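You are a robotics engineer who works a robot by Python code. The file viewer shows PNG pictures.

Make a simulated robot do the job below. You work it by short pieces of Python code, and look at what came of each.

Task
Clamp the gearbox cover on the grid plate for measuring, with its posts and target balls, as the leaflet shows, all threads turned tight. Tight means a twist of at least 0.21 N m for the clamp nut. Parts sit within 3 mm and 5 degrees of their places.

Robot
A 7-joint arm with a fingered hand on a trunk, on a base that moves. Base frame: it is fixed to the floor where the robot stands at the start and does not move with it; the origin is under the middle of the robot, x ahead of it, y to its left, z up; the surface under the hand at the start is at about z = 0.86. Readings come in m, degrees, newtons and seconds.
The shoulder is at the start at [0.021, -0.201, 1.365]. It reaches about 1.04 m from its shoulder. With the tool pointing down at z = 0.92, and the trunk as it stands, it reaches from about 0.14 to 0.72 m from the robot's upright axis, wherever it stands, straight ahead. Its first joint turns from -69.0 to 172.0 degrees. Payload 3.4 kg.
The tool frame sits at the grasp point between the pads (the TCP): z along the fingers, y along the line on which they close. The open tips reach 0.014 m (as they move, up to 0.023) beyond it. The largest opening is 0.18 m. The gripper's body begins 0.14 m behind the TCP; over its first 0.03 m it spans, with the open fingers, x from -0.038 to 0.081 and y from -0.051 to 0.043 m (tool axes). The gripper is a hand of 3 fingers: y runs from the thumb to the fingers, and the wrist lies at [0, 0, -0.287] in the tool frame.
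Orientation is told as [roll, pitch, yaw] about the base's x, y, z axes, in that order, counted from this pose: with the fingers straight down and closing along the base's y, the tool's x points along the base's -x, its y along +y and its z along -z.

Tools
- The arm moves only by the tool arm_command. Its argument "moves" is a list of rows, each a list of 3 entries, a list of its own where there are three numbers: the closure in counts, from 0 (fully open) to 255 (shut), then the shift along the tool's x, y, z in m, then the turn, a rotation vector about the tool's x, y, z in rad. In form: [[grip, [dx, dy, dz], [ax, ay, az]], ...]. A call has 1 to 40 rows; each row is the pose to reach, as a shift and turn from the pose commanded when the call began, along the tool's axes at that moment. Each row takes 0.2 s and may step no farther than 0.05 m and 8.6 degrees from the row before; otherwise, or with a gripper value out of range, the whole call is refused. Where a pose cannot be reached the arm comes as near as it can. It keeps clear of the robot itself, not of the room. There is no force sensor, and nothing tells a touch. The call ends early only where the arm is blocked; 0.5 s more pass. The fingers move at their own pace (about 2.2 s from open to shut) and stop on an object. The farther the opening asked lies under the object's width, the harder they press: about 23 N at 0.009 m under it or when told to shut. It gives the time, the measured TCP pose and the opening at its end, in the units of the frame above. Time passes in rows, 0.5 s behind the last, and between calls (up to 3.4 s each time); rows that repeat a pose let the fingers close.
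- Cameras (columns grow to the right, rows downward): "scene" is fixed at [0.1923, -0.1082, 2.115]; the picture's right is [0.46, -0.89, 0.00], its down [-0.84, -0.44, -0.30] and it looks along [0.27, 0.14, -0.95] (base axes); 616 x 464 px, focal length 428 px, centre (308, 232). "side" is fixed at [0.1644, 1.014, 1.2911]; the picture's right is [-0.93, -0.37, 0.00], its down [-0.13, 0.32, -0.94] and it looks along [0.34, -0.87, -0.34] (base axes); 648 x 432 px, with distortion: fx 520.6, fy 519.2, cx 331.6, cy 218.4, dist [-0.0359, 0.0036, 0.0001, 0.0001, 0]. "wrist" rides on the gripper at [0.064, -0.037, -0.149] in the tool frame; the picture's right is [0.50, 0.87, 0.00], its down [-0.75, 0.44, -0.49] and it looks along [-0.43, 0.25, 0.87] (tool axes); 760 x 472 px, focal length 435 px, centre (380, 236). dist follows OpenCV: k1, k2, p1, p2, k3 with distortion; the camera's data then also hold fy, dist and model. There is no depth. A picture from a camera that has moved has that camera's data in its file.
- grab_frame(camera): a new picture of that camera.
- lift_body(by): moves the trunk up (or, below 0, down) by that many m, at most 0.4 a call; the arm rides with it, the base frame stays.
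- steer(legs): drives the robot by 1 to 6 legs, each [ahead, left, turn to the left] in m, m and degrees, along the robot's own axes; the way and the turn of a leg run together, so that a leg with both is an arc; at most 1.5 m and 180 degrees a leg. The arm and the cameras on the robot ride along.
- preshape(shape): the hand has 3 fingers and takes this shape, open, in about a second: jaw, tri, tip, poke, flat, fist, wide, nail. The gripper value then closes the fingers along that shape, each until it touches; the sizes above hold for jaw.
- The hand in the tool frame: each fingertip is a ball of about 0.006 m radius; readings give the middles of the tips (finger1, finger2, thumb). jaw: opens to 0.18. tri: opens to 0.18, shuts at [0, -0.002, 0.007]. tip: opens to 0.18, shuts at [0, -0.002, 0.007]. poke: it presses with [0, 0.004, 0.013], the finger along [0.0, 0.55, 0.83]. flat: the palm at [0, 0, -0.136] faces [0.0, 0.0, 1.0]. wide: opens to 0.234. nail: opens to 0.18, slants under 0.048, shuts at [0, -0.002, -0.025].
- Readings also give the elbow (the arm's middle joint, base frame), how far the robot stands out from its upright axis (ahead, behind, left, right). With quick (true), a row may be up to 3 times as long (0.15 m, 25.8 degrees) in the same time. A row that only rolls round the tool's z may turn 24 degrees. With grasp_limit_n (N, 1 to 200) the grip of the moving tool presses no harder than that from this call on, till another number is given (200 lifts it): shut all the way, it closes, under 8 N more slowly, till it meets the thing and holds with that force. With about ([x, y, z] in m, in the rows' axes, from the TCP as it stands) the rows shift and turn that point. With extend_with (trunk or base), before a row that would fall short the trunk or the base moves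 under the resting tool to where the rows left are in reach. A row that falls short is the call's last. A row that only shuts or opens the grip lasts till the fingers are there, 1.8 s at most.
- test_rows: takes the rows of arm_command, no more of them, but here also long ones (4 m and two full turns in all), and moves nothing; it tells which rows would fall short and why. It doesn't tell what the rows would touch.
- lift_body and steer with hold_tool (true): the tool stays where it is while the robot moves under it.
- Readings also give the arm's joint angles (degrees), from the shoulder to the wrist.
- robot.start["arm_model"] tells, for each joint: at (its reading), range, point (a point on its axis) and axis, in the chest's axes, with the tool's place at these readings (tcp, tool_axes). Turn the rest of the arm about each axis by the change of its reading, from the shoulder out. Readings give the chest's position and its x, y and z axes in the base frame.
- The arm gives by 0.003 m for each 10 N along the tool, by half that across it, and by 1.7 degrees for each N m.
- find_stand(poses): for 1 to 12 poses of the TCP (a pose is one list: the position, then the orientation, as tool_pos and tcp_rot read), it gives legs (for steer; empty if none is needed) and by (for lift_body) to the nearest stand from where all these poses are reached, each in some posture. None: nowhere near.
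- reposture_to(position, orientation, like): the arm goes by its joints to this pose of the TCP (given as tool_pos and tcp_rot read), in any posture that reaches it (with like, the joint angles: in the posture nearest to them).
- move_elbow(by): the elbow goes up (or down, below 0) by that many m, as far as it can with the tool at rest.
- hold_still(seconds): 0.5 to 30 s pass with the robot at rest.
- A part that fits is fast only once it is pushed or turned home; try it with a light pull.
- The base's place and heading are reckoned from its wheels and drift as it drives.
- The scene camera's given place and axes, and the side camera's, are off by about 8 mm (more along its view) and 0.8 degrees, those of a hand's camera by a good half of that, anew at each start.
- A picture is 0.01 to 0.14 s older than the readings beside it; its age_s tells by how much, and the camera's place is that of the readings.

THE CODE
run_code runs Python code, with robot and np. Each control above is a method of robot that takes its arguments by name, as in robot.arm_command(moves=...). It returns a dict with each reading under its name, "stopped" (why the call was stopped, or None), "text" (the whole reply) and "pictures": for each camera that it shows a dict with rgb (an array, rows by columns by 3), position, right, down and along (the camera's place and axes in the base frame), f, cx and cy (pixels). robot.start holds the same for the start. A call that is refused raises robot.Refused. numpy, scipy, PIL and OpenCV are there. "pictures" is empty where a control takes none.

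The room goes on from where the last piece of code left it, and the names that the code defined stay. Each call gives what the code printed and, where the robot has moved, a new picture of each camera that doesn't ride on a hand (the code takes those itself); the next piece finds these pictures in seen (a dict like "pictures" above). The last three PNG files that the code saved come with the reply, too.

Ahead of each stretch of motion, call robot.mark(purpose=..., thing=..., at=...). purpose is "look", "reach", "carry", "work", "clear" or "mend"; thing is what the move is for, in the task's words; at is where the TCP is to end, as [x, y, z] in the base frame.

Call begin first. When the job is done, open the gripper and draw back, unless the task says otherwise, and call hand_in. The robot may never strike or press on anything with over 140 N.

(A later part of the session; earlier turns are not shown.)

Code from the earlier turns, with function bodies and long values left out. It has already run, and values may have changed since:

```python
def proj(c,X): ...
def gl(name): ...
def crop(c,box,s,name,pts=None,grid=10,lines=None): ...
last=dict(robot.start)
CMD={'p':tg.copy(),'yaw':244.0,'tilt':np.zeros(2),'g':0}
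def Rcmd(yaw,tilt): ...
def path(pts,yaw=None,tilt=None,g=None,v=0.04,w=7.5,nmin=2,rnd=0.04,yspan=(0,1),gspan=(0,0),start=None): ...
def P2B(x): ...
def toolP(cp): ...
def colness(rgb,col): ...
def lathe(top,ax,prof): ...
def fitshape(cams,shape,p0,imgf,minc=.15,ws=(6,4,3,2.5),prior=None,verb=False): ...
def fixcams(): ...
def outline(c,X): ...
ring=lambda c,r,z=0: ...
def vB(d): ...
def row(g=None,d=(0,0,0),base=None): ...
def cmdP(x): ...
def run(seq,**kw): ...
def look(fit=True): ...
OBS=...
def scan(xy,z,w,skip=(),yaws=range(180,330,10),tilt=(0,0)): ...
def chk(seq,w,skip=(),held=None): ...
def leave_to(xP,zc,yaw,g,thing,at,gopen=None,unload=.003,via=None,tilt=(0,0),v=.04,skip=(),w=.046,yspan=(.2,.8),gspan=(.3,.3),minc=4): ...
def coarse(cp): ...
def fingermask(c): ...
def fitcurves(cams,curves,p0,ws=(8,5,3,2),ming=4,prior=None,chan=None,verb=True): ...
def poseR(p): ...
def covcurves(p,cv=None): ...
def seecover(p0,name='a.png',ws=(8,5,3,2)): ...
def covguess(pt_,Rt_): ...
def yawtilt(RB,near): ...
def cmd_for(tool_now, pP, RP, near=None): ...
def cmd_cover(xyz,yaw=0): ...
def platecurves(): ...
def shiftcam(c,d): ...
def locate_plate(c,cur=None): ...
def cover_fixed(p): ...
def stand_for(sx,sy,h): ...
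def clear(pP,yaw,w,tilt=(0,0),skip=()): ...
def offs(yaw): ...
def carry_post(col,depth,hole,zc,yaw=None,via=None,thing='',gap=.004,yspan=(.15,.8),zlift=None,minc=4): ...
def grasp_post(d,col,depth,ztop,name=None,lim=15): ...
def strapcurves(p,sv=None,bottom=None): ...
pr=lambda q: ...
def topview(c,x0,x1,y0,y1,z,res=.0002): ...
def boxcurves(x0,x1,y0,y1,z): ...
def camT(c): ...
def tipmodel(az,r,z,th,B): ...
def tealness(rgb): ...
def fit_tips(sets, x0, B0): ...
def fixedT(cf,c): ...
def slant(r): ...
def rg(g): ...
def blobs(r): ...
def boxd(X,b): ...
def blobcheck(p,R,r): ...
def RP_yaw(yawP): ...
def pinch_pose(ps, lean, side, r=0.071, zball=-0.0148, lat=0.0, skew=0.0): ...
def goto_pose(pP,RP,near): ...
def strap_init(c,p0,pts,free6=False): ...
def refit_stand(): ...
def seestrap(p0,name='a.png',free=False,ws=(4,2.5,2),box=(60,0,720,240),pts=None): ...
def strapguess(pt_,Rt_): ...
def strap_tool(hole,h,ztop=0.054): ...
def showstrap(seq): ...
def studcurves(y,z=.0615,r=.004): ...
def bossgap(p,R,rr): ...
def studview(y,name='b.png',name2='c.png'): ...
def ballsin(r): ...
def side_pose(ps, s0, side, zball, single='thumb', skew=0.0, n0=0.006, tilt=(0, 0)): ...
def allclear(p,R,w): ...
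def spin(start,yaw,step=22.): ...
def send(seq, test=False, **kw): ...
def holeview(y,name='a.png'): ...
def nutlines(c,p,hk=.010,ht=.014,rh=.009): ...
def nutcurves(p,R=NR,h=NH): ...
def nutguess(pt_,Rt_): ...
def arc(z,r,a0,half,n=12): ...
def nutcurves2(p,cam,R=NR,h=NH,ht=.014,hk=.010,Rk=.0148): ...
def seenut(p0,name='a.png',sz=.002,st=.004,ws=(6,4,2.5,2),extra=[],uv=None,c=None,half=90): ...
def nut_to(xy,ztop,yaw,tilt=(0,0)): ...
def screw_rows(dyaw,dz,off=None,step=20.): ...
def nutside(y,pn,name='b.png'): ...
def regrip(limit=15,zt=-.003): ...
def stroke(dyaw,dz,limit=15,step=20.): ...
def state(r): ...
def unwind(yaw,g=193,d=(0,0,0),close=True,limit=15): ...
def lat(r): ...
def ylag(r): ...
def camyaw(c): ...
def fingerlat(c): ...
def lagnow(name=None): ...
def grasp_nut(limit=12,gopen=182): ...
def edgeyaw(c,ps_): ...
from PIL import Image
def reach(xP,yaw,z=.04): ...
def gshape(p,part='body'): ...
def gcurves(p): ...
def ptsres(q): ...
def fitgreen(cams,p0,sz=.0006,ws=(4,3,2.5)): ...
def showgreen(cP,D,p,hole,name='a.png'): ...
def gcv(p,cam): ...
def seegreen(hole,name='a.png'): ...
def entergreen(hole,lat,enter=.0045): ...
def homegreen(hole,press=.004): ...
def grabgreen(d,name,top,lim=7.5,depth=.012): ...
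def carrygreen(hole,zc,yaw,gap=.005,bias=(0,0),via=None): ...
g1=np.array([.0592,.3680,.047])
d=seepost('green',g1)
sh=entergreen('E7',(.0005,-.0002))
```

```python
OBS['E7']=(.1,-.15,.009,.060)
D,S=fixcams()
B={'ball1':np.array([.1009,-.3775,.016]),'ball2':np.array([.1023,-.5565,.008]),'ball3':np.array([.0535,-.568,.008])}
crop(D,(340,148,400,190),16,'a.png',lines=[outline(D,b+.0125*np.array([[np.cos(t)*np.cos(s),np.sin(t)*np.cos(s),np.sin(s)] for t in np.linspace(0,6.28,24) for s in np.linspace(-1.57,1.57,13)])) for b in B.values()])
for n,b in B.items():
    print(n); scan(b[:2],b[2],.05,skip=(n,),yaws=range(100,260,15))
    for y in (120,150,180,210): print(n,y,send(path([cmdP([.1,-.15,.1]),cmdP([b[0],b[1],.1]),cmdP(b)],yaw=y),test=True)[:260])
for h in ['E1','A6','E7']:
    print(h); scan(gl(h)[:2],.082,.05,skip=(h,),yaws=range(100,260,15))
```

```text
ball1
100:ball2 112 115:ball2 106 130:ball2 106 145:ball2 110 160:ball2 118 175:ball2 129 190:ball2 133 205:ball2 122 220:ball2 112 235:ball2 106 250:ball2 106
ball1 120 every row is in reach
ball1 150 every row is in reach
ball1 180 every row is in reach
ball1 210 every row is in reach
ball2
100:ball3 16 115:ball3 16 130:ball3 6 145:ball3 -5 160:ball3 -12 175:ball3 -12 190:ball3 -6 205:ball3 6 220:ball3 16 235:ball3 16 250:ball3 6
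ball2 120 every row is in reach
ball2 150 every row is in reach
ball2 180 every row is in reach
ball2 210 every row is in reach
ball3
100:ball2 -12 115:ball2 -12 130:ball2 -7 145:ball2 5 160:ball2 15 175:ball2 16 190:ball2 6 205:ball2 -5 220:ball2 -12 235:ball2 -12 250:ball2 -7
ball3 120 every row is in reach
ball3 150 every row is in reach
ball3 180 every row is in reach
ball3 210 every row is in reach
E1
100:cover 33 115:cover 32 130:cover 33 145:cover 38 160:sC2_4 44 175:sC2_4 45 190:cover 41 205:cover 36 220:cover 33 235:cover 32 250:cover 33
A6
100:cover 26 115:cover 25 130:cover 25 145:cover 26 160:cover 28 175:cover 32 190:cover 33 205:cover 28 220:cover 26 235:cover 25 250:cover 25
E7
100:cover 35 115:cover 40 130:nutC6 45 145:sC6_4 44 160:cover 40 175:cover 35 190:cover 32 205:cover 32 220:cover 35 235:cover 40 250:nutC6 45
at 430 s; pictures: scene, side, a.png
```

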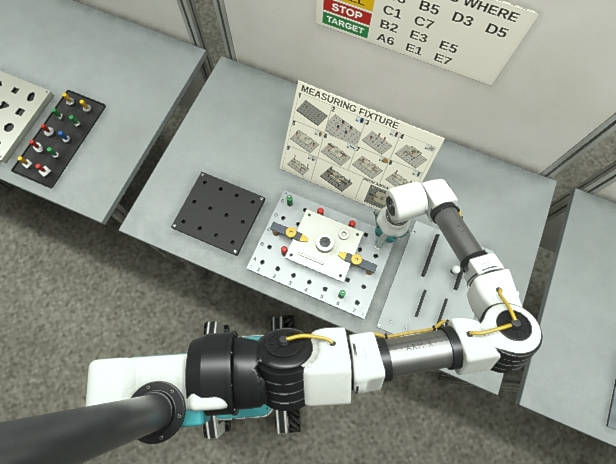

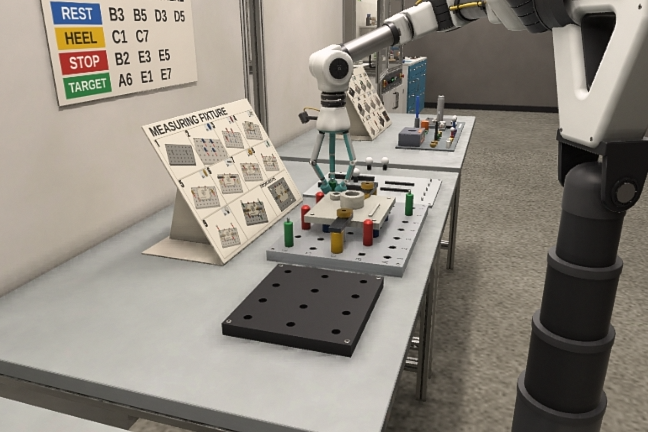

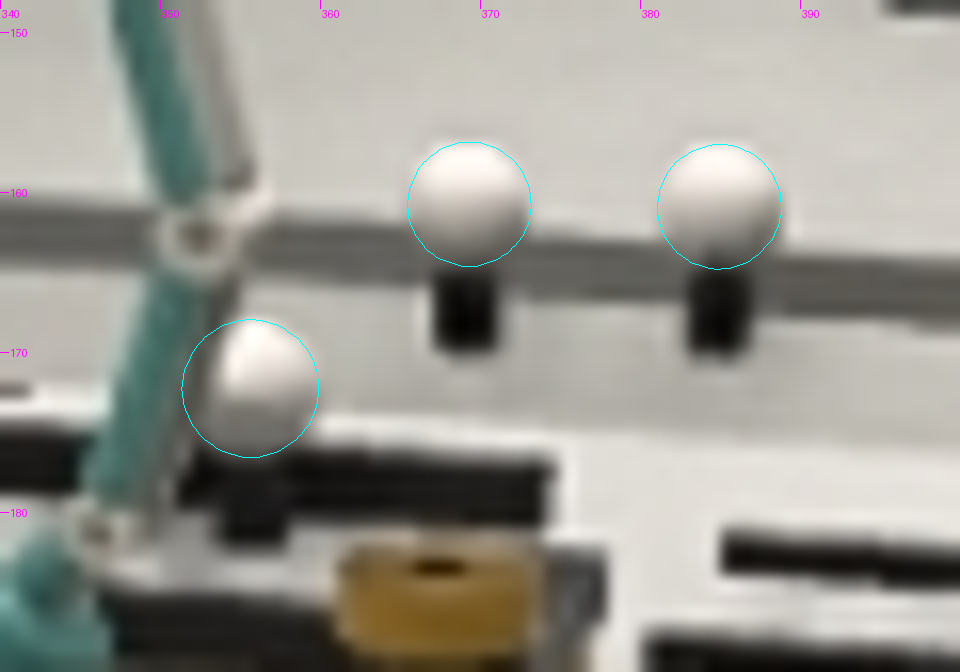

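```python
b=B['ball1']; yaw=155
r=leave_to(np.r_[b[:2]+[-.002,0],.044]+offs(yaw),.088,yaw,190,('green target post in E7','target ball'),b,unload=.003,skip=('E7','ball1'))
c=look(); cP=c['P']; pt_,Rt_=toolP(cP); print(pt_*1e3)
SPH=np.array([[np.cos(t)*np.cos(s),np.sin(t)*np.cos(s),np.sin(s)] for t in np.linspace(0,2*np.pi,72,endpoint=False) for s in np.linspace(-1.55,1.55,37)])
crop(cP,(300,90,480,240),6,'a.png',lines=[outline(cP,b+.0125*SPH),proj(cP,ring(np.r_[b[:2],-.016],.0065))],grid=20)
Image.fromarray(c['rgb']).resize((1520,944),Image.LANCZOS).save('w.png')
```

```text
clearance ('sC6_4', 18.9, 0) 11
{'stopped': None, 'time': 431.7, 'tool_pos': [0.6193, -0.1337, 0.9194], 'tcp_rot': [0.0, 0.0, 145.3], 'grip_width': 0.0465} q [46.5, 90.9, -68.3, 102.0, -94.6, 68.3, -11.0]
{'stopped': None, 'time': 434.5, 'tool_pos': [0.6432, -0.36, 0.934], 'tcp_rot': [-0.1, 0.3, 154.9], 'grip_width': 0.0465} q [48.0, 105.3, -83.2, 82.8, -73.6, 57.5, -59.4]
no holes
[ 100.88329511 -375.35226947   45.03851422]
at 435 s; pictures: scene, side, a.png, w.png
```

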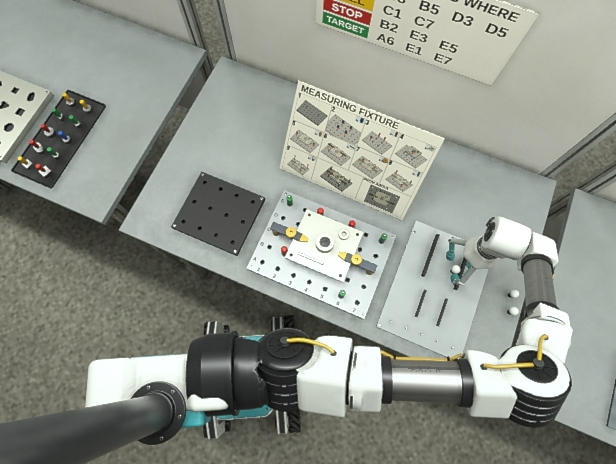

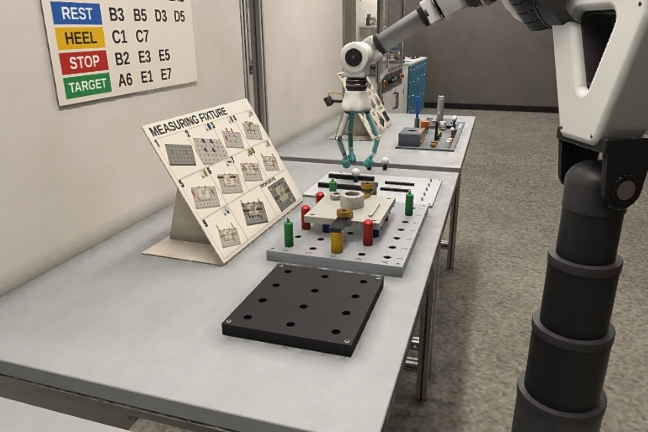

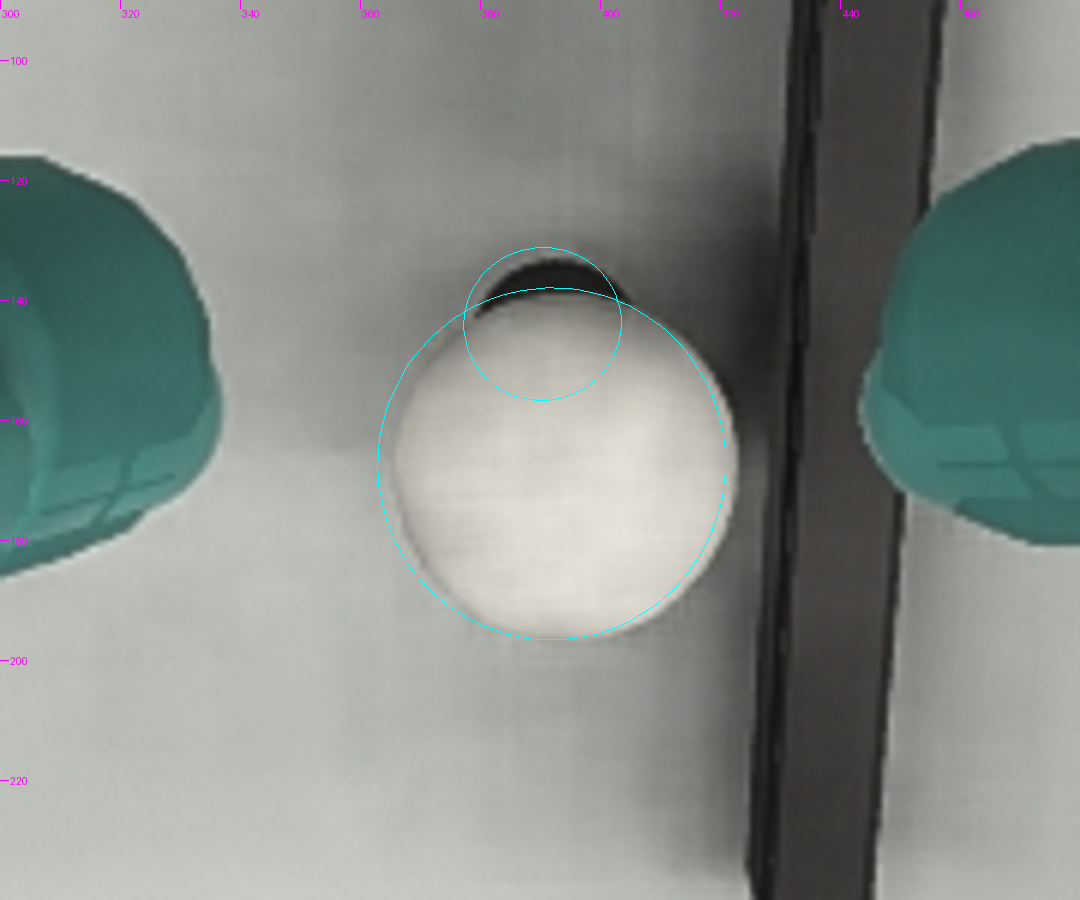

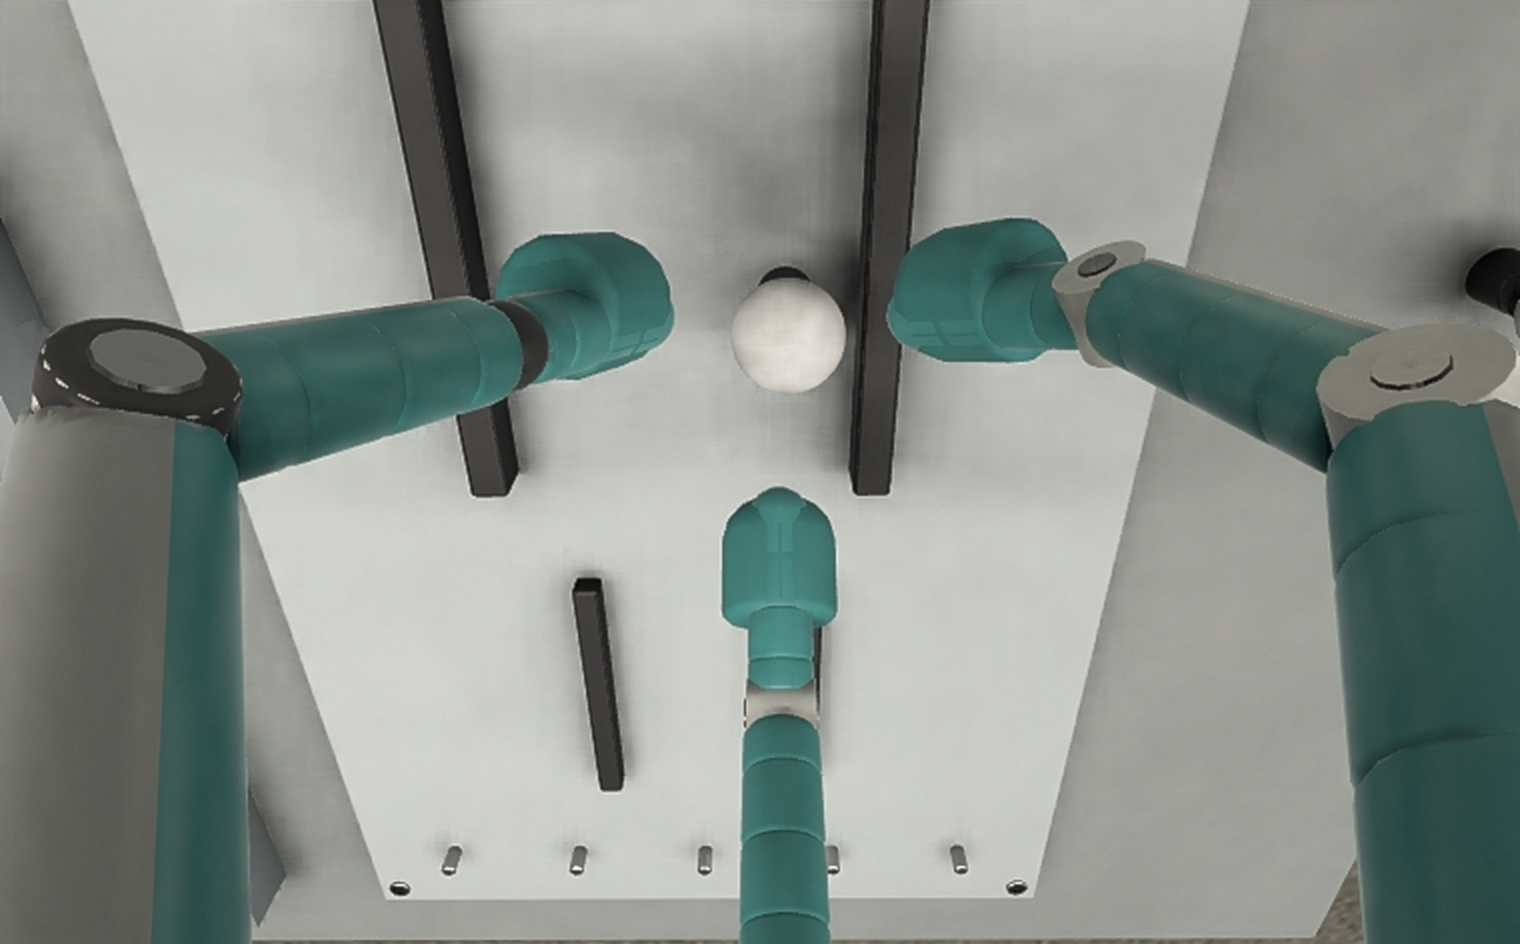

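```python
RB=.0125
def sphcurve(cam,cen,r,a0=0,a1=360,n=48):
    v=cen-cam['position']; d=np.linalg.norm(v); v=v/d; a=np.cross(v,cam['down']); a/=np.linalg.norm(a); b_=np.cross(v,a)
    t=np.radians(np.linspace(a0,a1,n)); return cen-v*r*r/d+r*np.sqrt(1-(r/d)**2)*(np.outer(np.cos(t),a)+np.outer(np.sin(t),b_))
def sockarc(cam,cen,ax,L,rs,half=55,n=15):
    z=ax/np.linalg.norm(ax); v=cam['position']-cen; v-=z*(v@z); v/=np.linalg.norm(v); w=np.cross(z,v); t=np.radians(np.linspace(-half,half,n))
    return cen-z*L+rs*(np.outer(np.cos(t),v)+np.outer(np.sin(t),w))
D,S=fixcams()
p=fitcurves([cP],lambda q,i:[sphcurve(cP,q[:3],RB)],b,ws=(6,4,2.5,2),ming=3); print('wrist only',p*1e3)
for z in (.014,.015,.016):
    p=fitcurves([cP],lambda q,i:[sphcurve(cP,np.r_[q[:2],z],q[2]),sockarc(cP,np.r_[q[:2],z],np.array([0,0,1.]),q[3],q[4])],np.r_[p[:2],RB,.030,.007],ws=(3,2.5,2),ming=3); print(z,(p*1e3).round(2))
ps=fitcurves([D],lambda q,i:[sphcurve(D,np.array([q[0],p[1],q[1]]),RB)],np.r_[.101,.016],ws=(2,1.5),ming=6); print('side',ps*1e3)
a=crop(cP,(340,110,450,210),8,None,lines=[proj(cP,sphcurve(cP,np.r_[p[:2],.016],p[2]))+.5,proj(cP,sockarc(cP,np.r_[p[:2],.016],np.array([0,0,1.]),p[3],p[4],90))+.5],grid=20)
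b2=crop(D,(335,150,375,190),20,None,lines=[proj(D,sphcurve(D,np.r_[p[:2],.016],RB))+.5,proj(D,ring(np.r_[p[:2],-.016],.007))+.5])
im=Image.new('RGB',(a.width+b2.width,800)); im.paste(a,(0,0)); im.paste(b2,(a.width,0)); im.save('a.png')
```

```text
pts [np.int64(48)] med 0.19
wrist only [  98.98950109 -378.78400956   11.42375423]
pts [np.int64(63)] med 0.15
0.014 [  99.97 -378.66   12.34   28.55    6.87]
pts [np.int64(63)] med 0.15
0.015 [ 100.36 -378.63   12.27   28.39    6.83]
pts [np.int64(63)] med 0.15
0.016 [ 100.74 -378.6    12.2    28.23    6.79]
pts [np.int64(42)] med 0.1
side [100.86248801  15.27160439]
at 435 s; pictures: a.png
```

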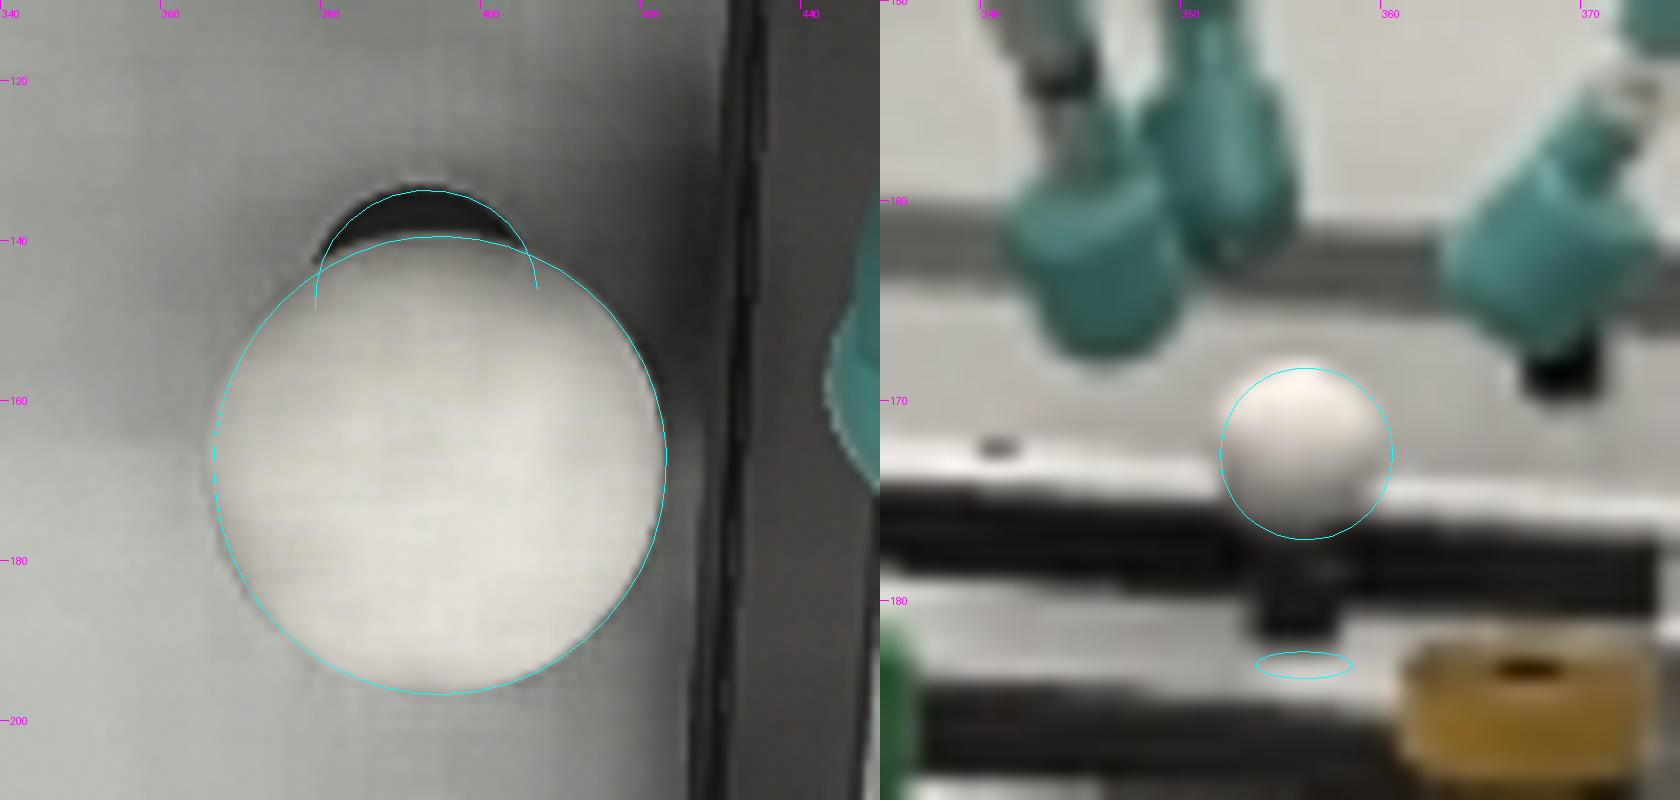

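```python
GCb=np.array([.0003,.0007,.0024]); LS=.0286; RS=.0069
def seeball(cen0,name='a.png',ws=(8,5,3,2)):
    c=look(); cP=c['P']; pt_,Rt_=toolP(cP); z=cen0[2]
    p=fitcurves([cP],lambda q,i:[sphcurve(cP,np.r_[q[:2],z],q[2])],np.r_[cen0[:2],RB],ws=ws,ming=3,prior=lambda q:np.r_[(q[2]-RB)/.0003]); cen=np.r_[p[:2],z]
    d=cen-(pt_+Rt_@GCb); u=proj(cP,cen)[0].astype(int)
    crop(cP,(u[0]-90,u[1]-70,u[0]+90,u[1]+80),5,name,lines=[proj(cP,sphcurve(cP,cen,p[2])),proj(cP,sockarc(cP,cen,np.array([0,0,1.]),LS,RS,90))],grid=20)
    print('tool',(pt_*1e3).round(1),'ball',(cen*1e3).round(1),'r',round(p[2]*1e3,2),'ball - grasp centre',(d*1e3).round(2)); return cen,d
cen,d=seeball(np.r_[.0996,-.3787,.013])
def downto(d,k=.85):
    l=np.array([d[0],d[1],0])*k
    return run([row(d=l*f+[0,0,d[2]*kk]) for f,kk in((.8,.3),(1,.75),(1,1))])
downto(d)
cen,d=seeball(cen)
```

```text
no holes
pts [np.int64(48)] med 0.18
tool [ 100.9 -375.4   45. ] ball [  99.6 -378.7   13. ] r 12.39 ball - grasp centre [ -1.21  -2.62 -29.64]
{'stopped': None, 'time': 435.6, 'tool_pos': [0.6423, -0.3635, 0.9048], 'tcp_rot': [-0.1, 0.3, 154.9], 'grip_width': 0.0465} q [46.8, 103.2, -86.1, 81.0, -72.4, 53.7, -60.3]
no holes
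pts [np.int64(48)] med 0.17
tool [  99.1 -377.    15.6] ball [  99.2 -377.9   13. ] r 12.54 ball - grasp centre [ 0.12 -0.14 -0.22]
at 436 s; pictures: scene, side, a.png
```

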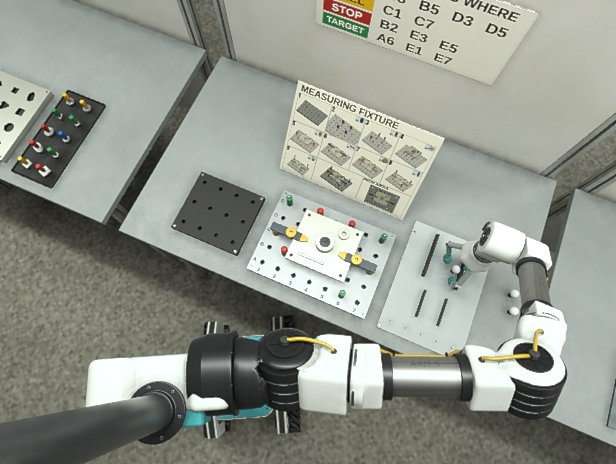

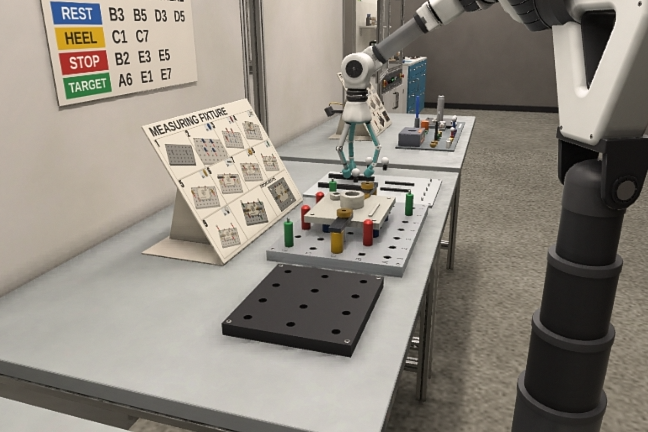

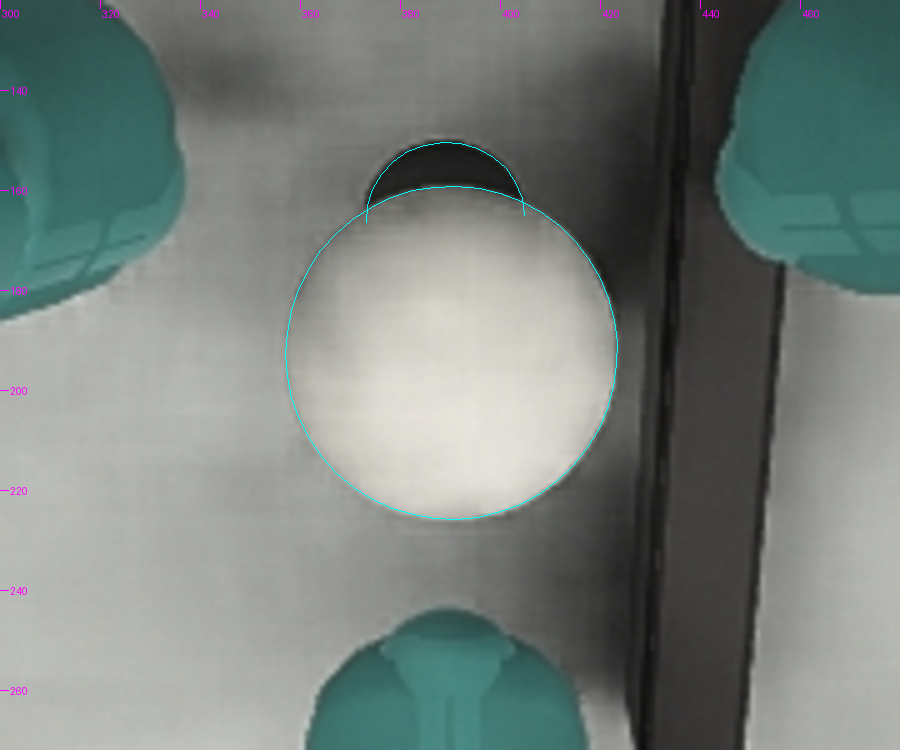

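```python
HB={}
def fitheld(cP,cen0,ax0,zfix=True):
    z=cen0[2]
    def cv(q,i):
        cen=np.r_[q[:2],z if zfix else q[2]]
        return [sphcurve(cP,cen,RB,n=96),sockarc(cP,cen,np.array([q[3]*40,q[4]*40,1.]),LS,RS,60,21)]
    q=fitcurves([cP],cv,np.r_[cen0,ax0[:2]/ax0[2]/40],ws=(7,5,3,2),ming=3,prior=lambda q:np.r_[(q[2]-z)/.002])
    cen=np.r_[q[:2],z if zfix else q[2]]; ax=np.array([q[3]*40,q[4]*40,1.]); ax/=np.linalg.norm(ax); return cen,ax
def ballshape(cen,ax): return lathe(cen,ax,[(.008,RS),(LS,RS)])
def showball(cP,D,cen,ax,post=None,name='a.png'):
    u=proj(cP,cen)[0].astype(int); L=[proj(cP,sphcurve(cP,cen,RB)),proj(cP,sockarc(cP,cen,ax,LS,RS,90))]; L2=[proj(D,sphcurve(D,cen,RB)),outline(D,ballshape(cen,ax))]
    if post is not None:
        L+=[outline(cP,gshape(post)),outline(cP,gshape(post,'pin')),proj(cP,gcurves(post)[0])]; L2+=[outline(D,gshape(post)),outline(D,gshape(post,'pin'))]
    a=crop(cP,(u[0]-70,u[1]-100,u[0]+70,u[1]+40),6,None,lines=L,grid=20)
    u=proj(D,cen)[0].astype(int); b=crop(D,(u[0]-20,u[1]-14,u[0]+20,u[1]+42),15,None,lines=L2)
    im=Image.new('RGB',(a.width+b.width,max(a.height,b.height))); im.paste(a,(0,0)); im.paste(b,(a.width,0)); im.save(name)
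def closeball(cen,name,lim=7.5,d=(0,0,0)):
    OBS.pop(name,None)
    r=run(([row(d=d)] if np.linalg.norm(d)>0 else [])+[row(255,d=d)],grasp_limit_n=lim); state(r)
    c=look(); cP=c['P']; pt_,Rt_=toolP(cP); D,S=fixcams()
    t=np.array(r['fingertips'])[:,:2]; cc=np.linalg.solve(2*(t[1:]-t[0]),(t[1:]**2).sum(1)-(t[0]**2).sum()); print('centre',(cc*1e3).round(1),'radius',round(np.linalg.norm(t[0]-cc)*1e3,1))
    c0=pt_+Rt_@np.r_[cc+GCb[:2],0]; c0[2]=cen[2]
    cen,ax=fitheld(cP,c0,np.array([0,0,1.])); showball(cP,D,cen,ax)
    HB.update(cin=Rt_.T@(cen-pt_),ain=Rt_.T@ax); print('ball in tool',(HB['cin']*1e3).round(1),'lean',np.degrees(ax[:2]).round(1),'socket in tool',((HB['cin']-HB['ain']*LS)*1e3).round(1))
closeball(cen,'ball1')
```

```text
{'stopped': None, 'time': 437.2, 'tool_pos': [0.6422, -0.3636, 0.9048], 'tcp_rot': [-0.1, 0.3, 154.9], 'grip_width': 0.024} q [46.8, 103.3, -86.1, 81.1, -72.4, 53.6, -60.3]
r [17.4 15.8 17.2] lat [0.2 0.4 0.5] z [7.3 7.  5.3] pos err [ 4.8 -1.3  2.4] yaw lag -0.1
no holes
centre [ 0.9 -0.4] radius 16.8
pts [np.int64(75)] med 0.17
ball in tool [0.4 1.2 2.7] lean [-1.2 -1.1] socket in tool [ 0.5  0.6 31.3]
at 437 s; pictures: scene, side, a.png
```

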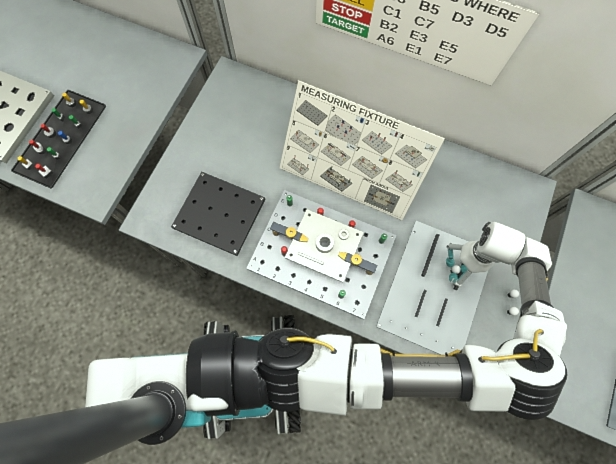

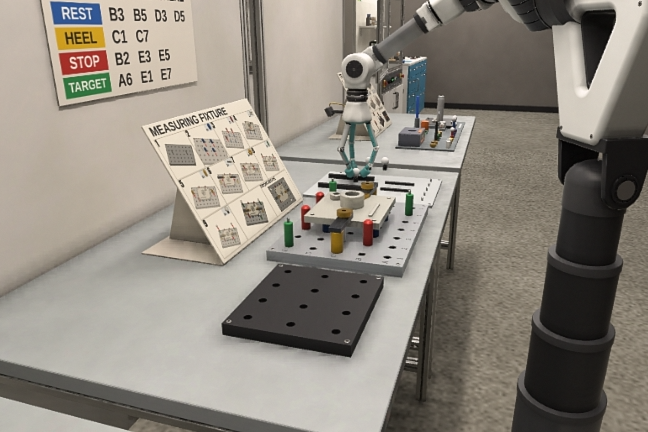

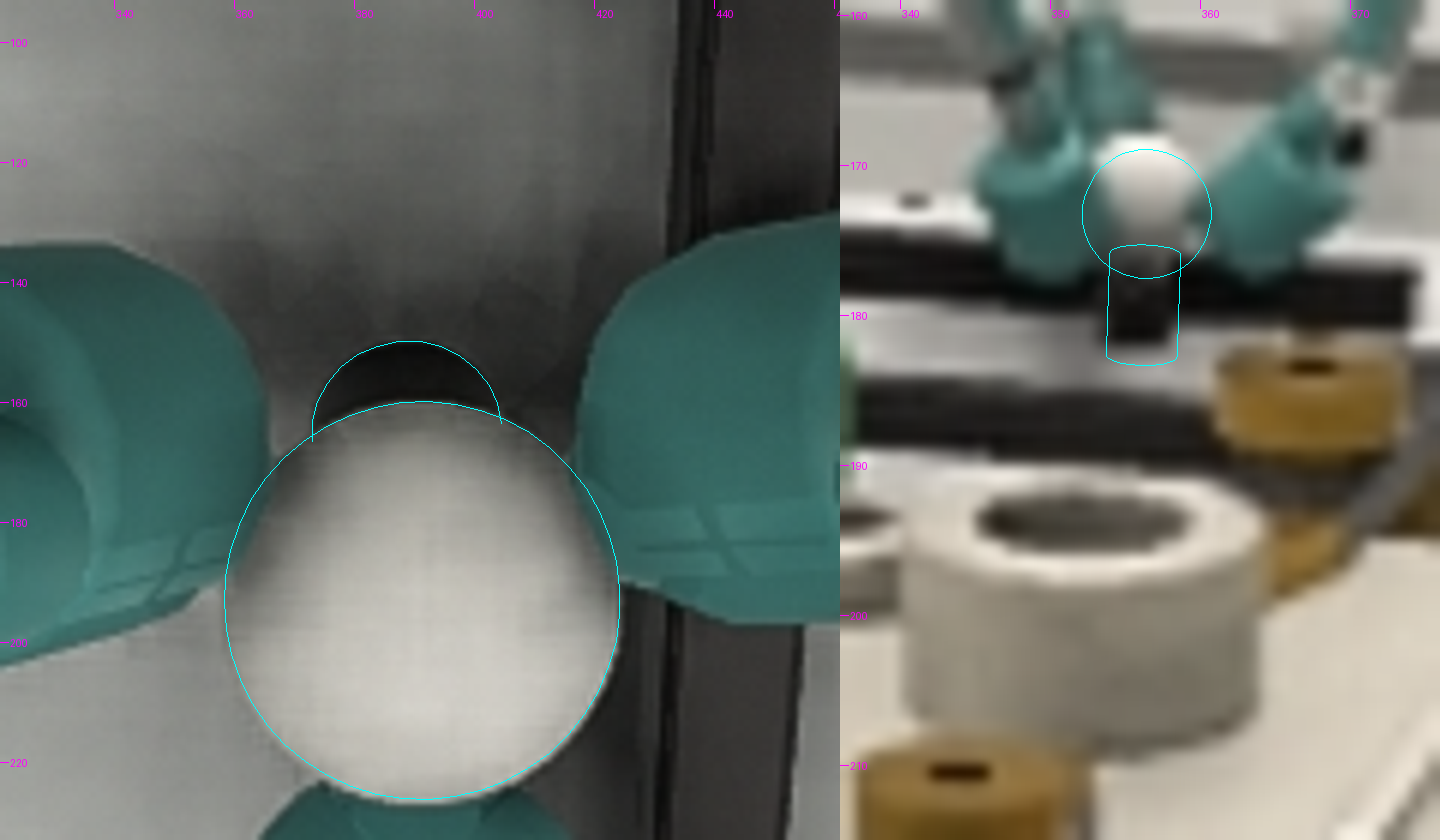

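```python
def seeonpost(hole,name='a.png'):
    h=gl(hole); c=look(); cP=c['P']; pt_,Rt_=toolP(cP); D,S=fixcams()
    cen,ax=fitheld(cP,pt_+Rt_@HB['cin'],Rt_@HB['ain']); HB.update(cin=Rt_.T@(cen-pt_),ain=Rt_.T@ax,pt=pt_,cen=cen,ax=ax)
    p0=np.r_[h+[0,0,.05],0,0]
    post=fitshape([cP],gshape,p0,lambda a:colness(a,'green'),minc=.10,ws=(6,4,3,2.5),prior=lambda q:np.r_[(q[2]-.05)/.00005,q[3:5]/.0003],verb=True)
    pin=post[:3]+np.array([post[3]*20,post[4]*20,1])*.010; sock=cen-ax*LS; HB.update(pin=pin,sock=sock,post=post)
    showball(cP,D,cen,ax,post,name)
    print('tool',(pt_*1e3).round(1),'ball',(cen*1e3).round(1),'lean',np.degrees(ax[:2]).round(1),'| post top',(post[:3]*1e3).round(1),'lean',np.degrees(post[3:5]*20).round(1),'| pin-socket',((pin-sock)*1e3).round(2)); state(last)
def carryball(hole,zc,yaw,gap=.005,bias=(0,0),via=None):
    h=gl(hole); sin=HB['cin']-HB['ain']*LS
    o=-(Rcmd(yaw,CMD['tilt'])@sin); o[2]=0; o=o+vB([bias[0],bias[1],0]); a=CMD['p'].copy(); a[2]=cmdP([0,0,zc])[2]
    seq=path([a]+[cmdP(v) for v in (via or [])]+[cmdP(h+[0,0,zc])+o,cmdP(h+[0,0,.060+sin[2]+gap])+o],yaw=yaw,yspan=(.15,.8),rnd=.035)
    cl=chk(seq,.025,skip=(hole,),held=(.008,sin[2])); print('clearance',cl,len(seq))
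    if cl[1]<6: raise RuntimeError('too close')
    robot.mark(purpose='carry',thing='target ball to post '+hole,at=P2B(h+[0,0,.05+sin[2]]).round(3).tolist())
    run(seq); seeonpost(hole)
carryball('E1',.118,155,bias=(-.002,-.002))
```

```text
clearance ('held/E7', 26.7, 10) 22
{'stopped': None, 'time': 442.3, 'tool_pos': [0.5949, 0.163, 0.9878], 'tcp_rot': [-0.3, 0.0, 155.0], 'grip_width': 0.0239} q [61.2, 51.7, -61.6, 99.2, -106.9, 97.2, 9.2]
no holes
pts [np.int64(73)] med 0.27
edge pts [90] med res 0.34
tool [ 99.1 151.4 100.2] ball [ 99.1 150.3  97.5] lean [-0.9 -1.3] | post top [ 99.3 150.   50. ] lean [0.4 0. ] | pin-socket [-0.16 -0.95 -8.89]
r [17.4 15.4 17.2] lat [ 0.2 -0.3  0.5] z [7.3 7.4 5.3] pos err [3.7 0.4 3.5] yaw lag 0.0
at 442 s; pictures: scene, side, a.png
```

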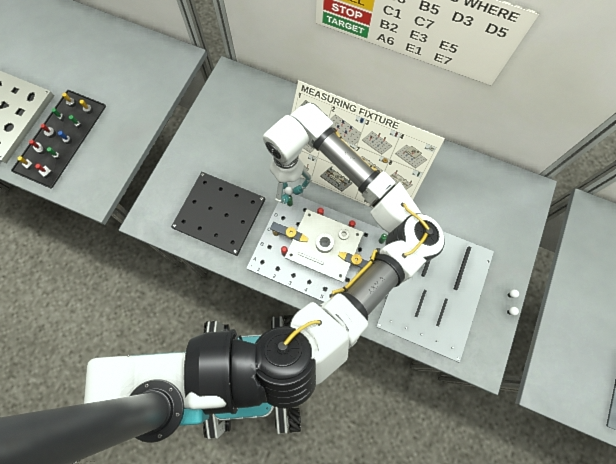

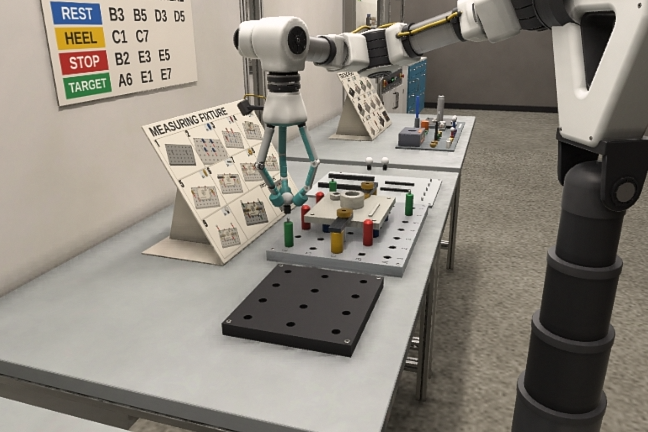

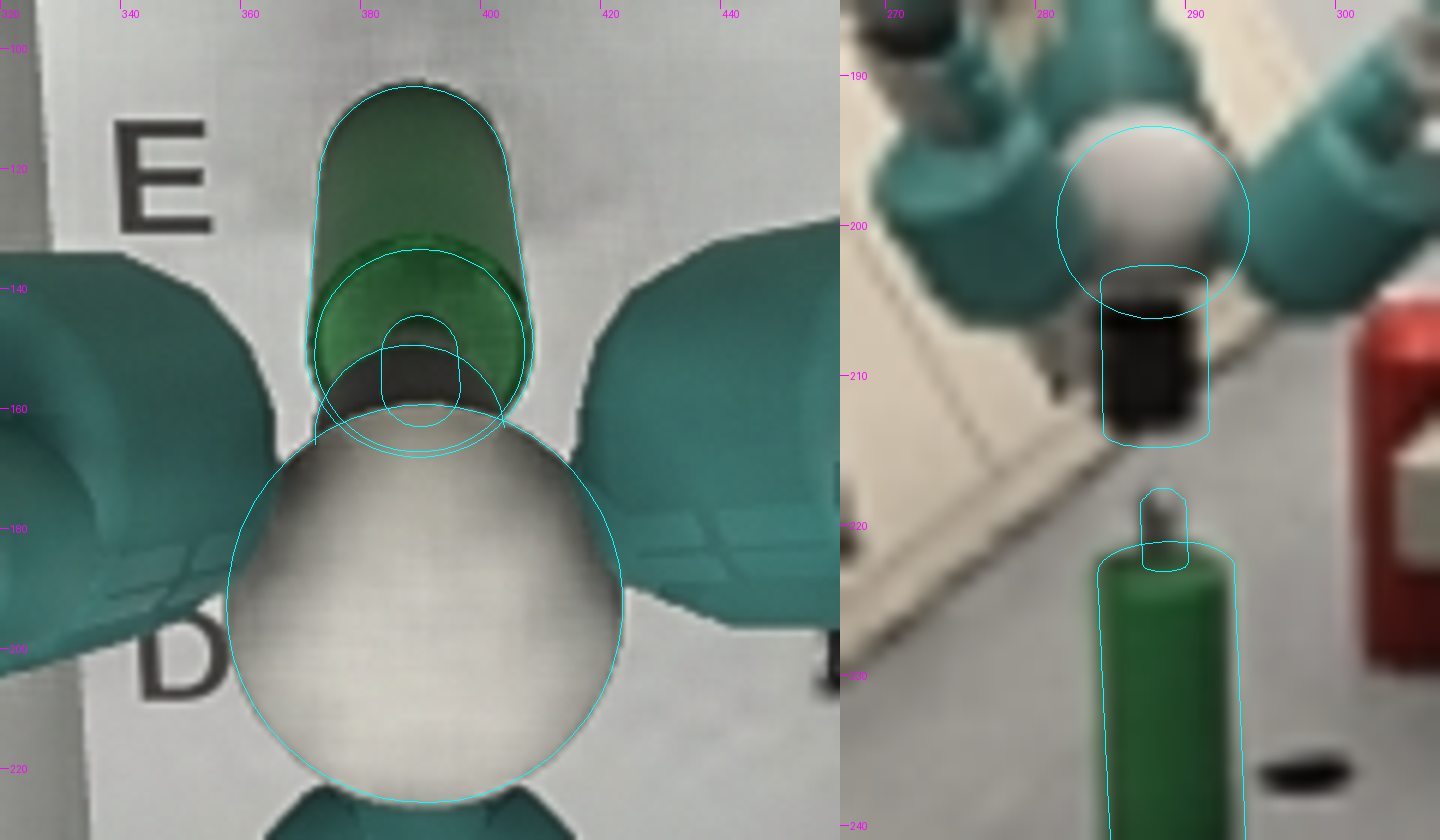

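```python
run([row(d=(0,-.0005,-.004)),row(d=(0,-.0007,-.0075))]); seeonpost('E1')
```

```text
{'stopped': None, 'time': 443.1, 'tool_pos': [0.5944, 0.1644, 0.978], 'tcp_rot': [-0.3, 0.0, 155.0], 'grip_width': 0.0239} q [60.5, 51.7, -61.9, 99.0, -107.5, 96.3, 9.0]
no holes
pts [np.int64(69)] med 0.3
edge pts [80] med res 0.43
tool [ 98.8 151.5  89.9] ball [ 98.8 150.5  87.2] lean [-0.9 -1.3] | post top [100. 151.  50.] lean [ 0.3 -0.2] | pin-socket [ 0.76 -0.22  1.37]
r [17.4 15.4 17.2] lat [ 0.2 -0.3  0.5] z [7.3 7.4 5.3] pos err [3.1 2.5 1.2] yaw lag 0.0
at 443 s; pictures: scene, side, a.png
```

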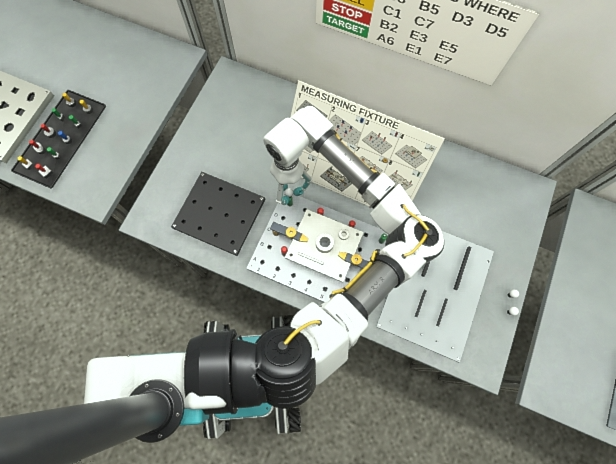

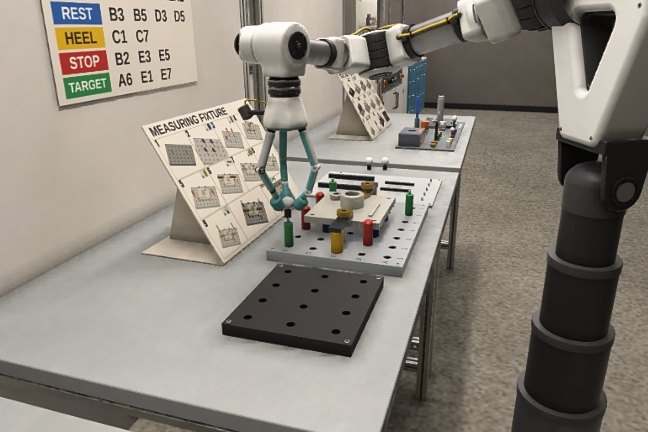

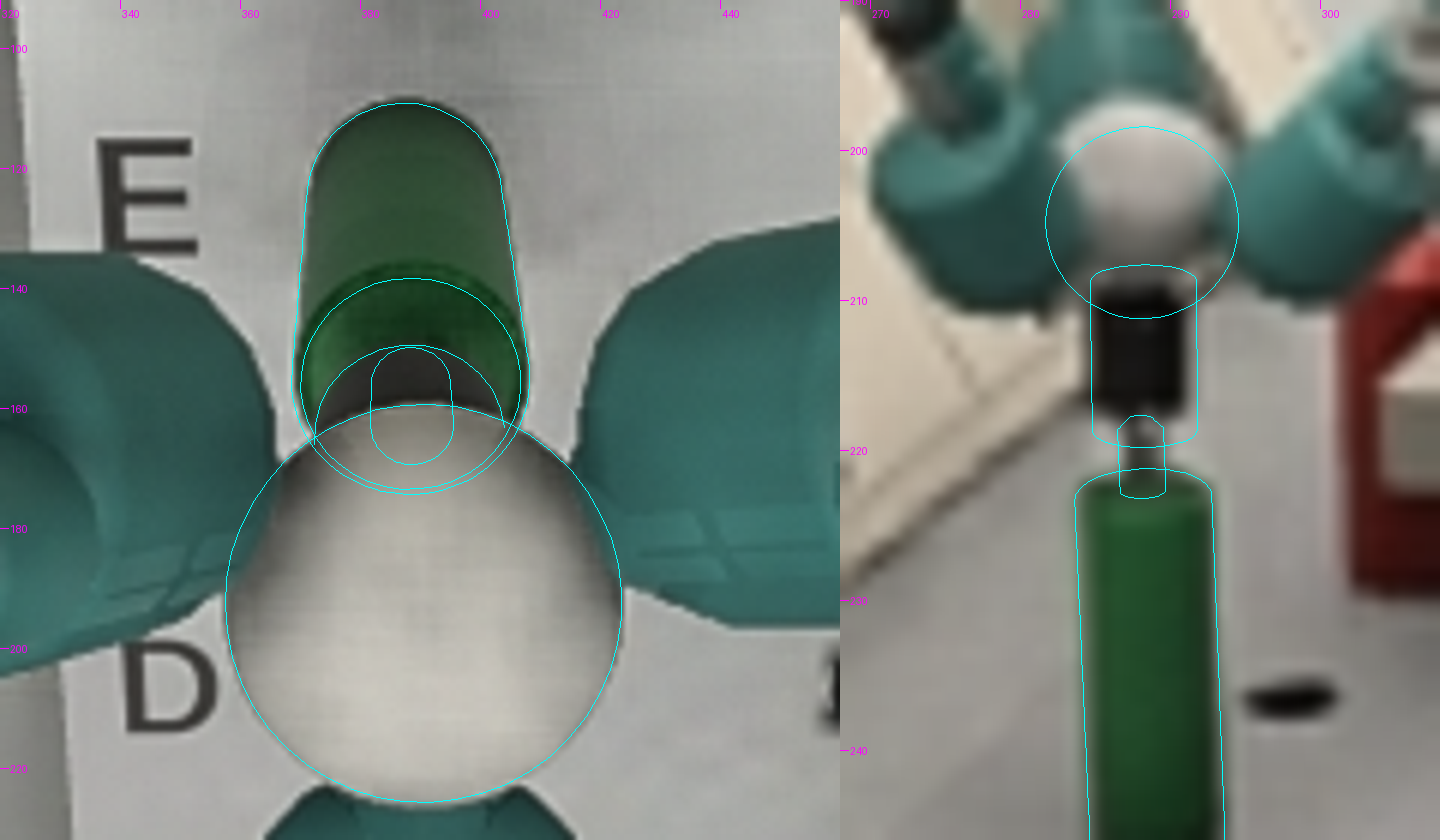

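```python
robot.mark(purpose='work',thing='target ball onto post E1',at=(CMD['p']+[0,0,-.013]).round(3).tolist())
run([row(d=(0,0,-.0025)),row(d=(0,0,-.005)),row(d=(0,0,-.008))]); seeonpost('E1')
```

```text
{'stopped': None, 'time': 444.2, 'tool_pos': [0.5944, 0.1637, 0.9698], 'tcp_rot': [-0.3, 0.0, 155.0], 'grip_width': 0.0238} q [59.9, 51.6, -62.2, 98.7, -108.0, 95.5, 8.8]
holes 2 rms 0.002 tool shift mm [ 0.4  0.2 -0.9]
pts [np.int64(70)] med 0.34
edge pts [75] med res 0.37
tool [ 99.  151.1  82.4] ball [ 99.  150.2  79.7] lean [-8.6 -1.9] | post top [ 99.4 150.3  50. ] lean [ 0.  -0.1] | pin-socket [-3.89 -0.87  8.54]
r [17.4 15.4 17.2] lat [ 0.2 -0.3  0.5] z [7.3 7.4 5.3] pos err [3.1 1.8 1. ] yaw lag 0.0
at 444 s; pictures: scene, side, a.png
```

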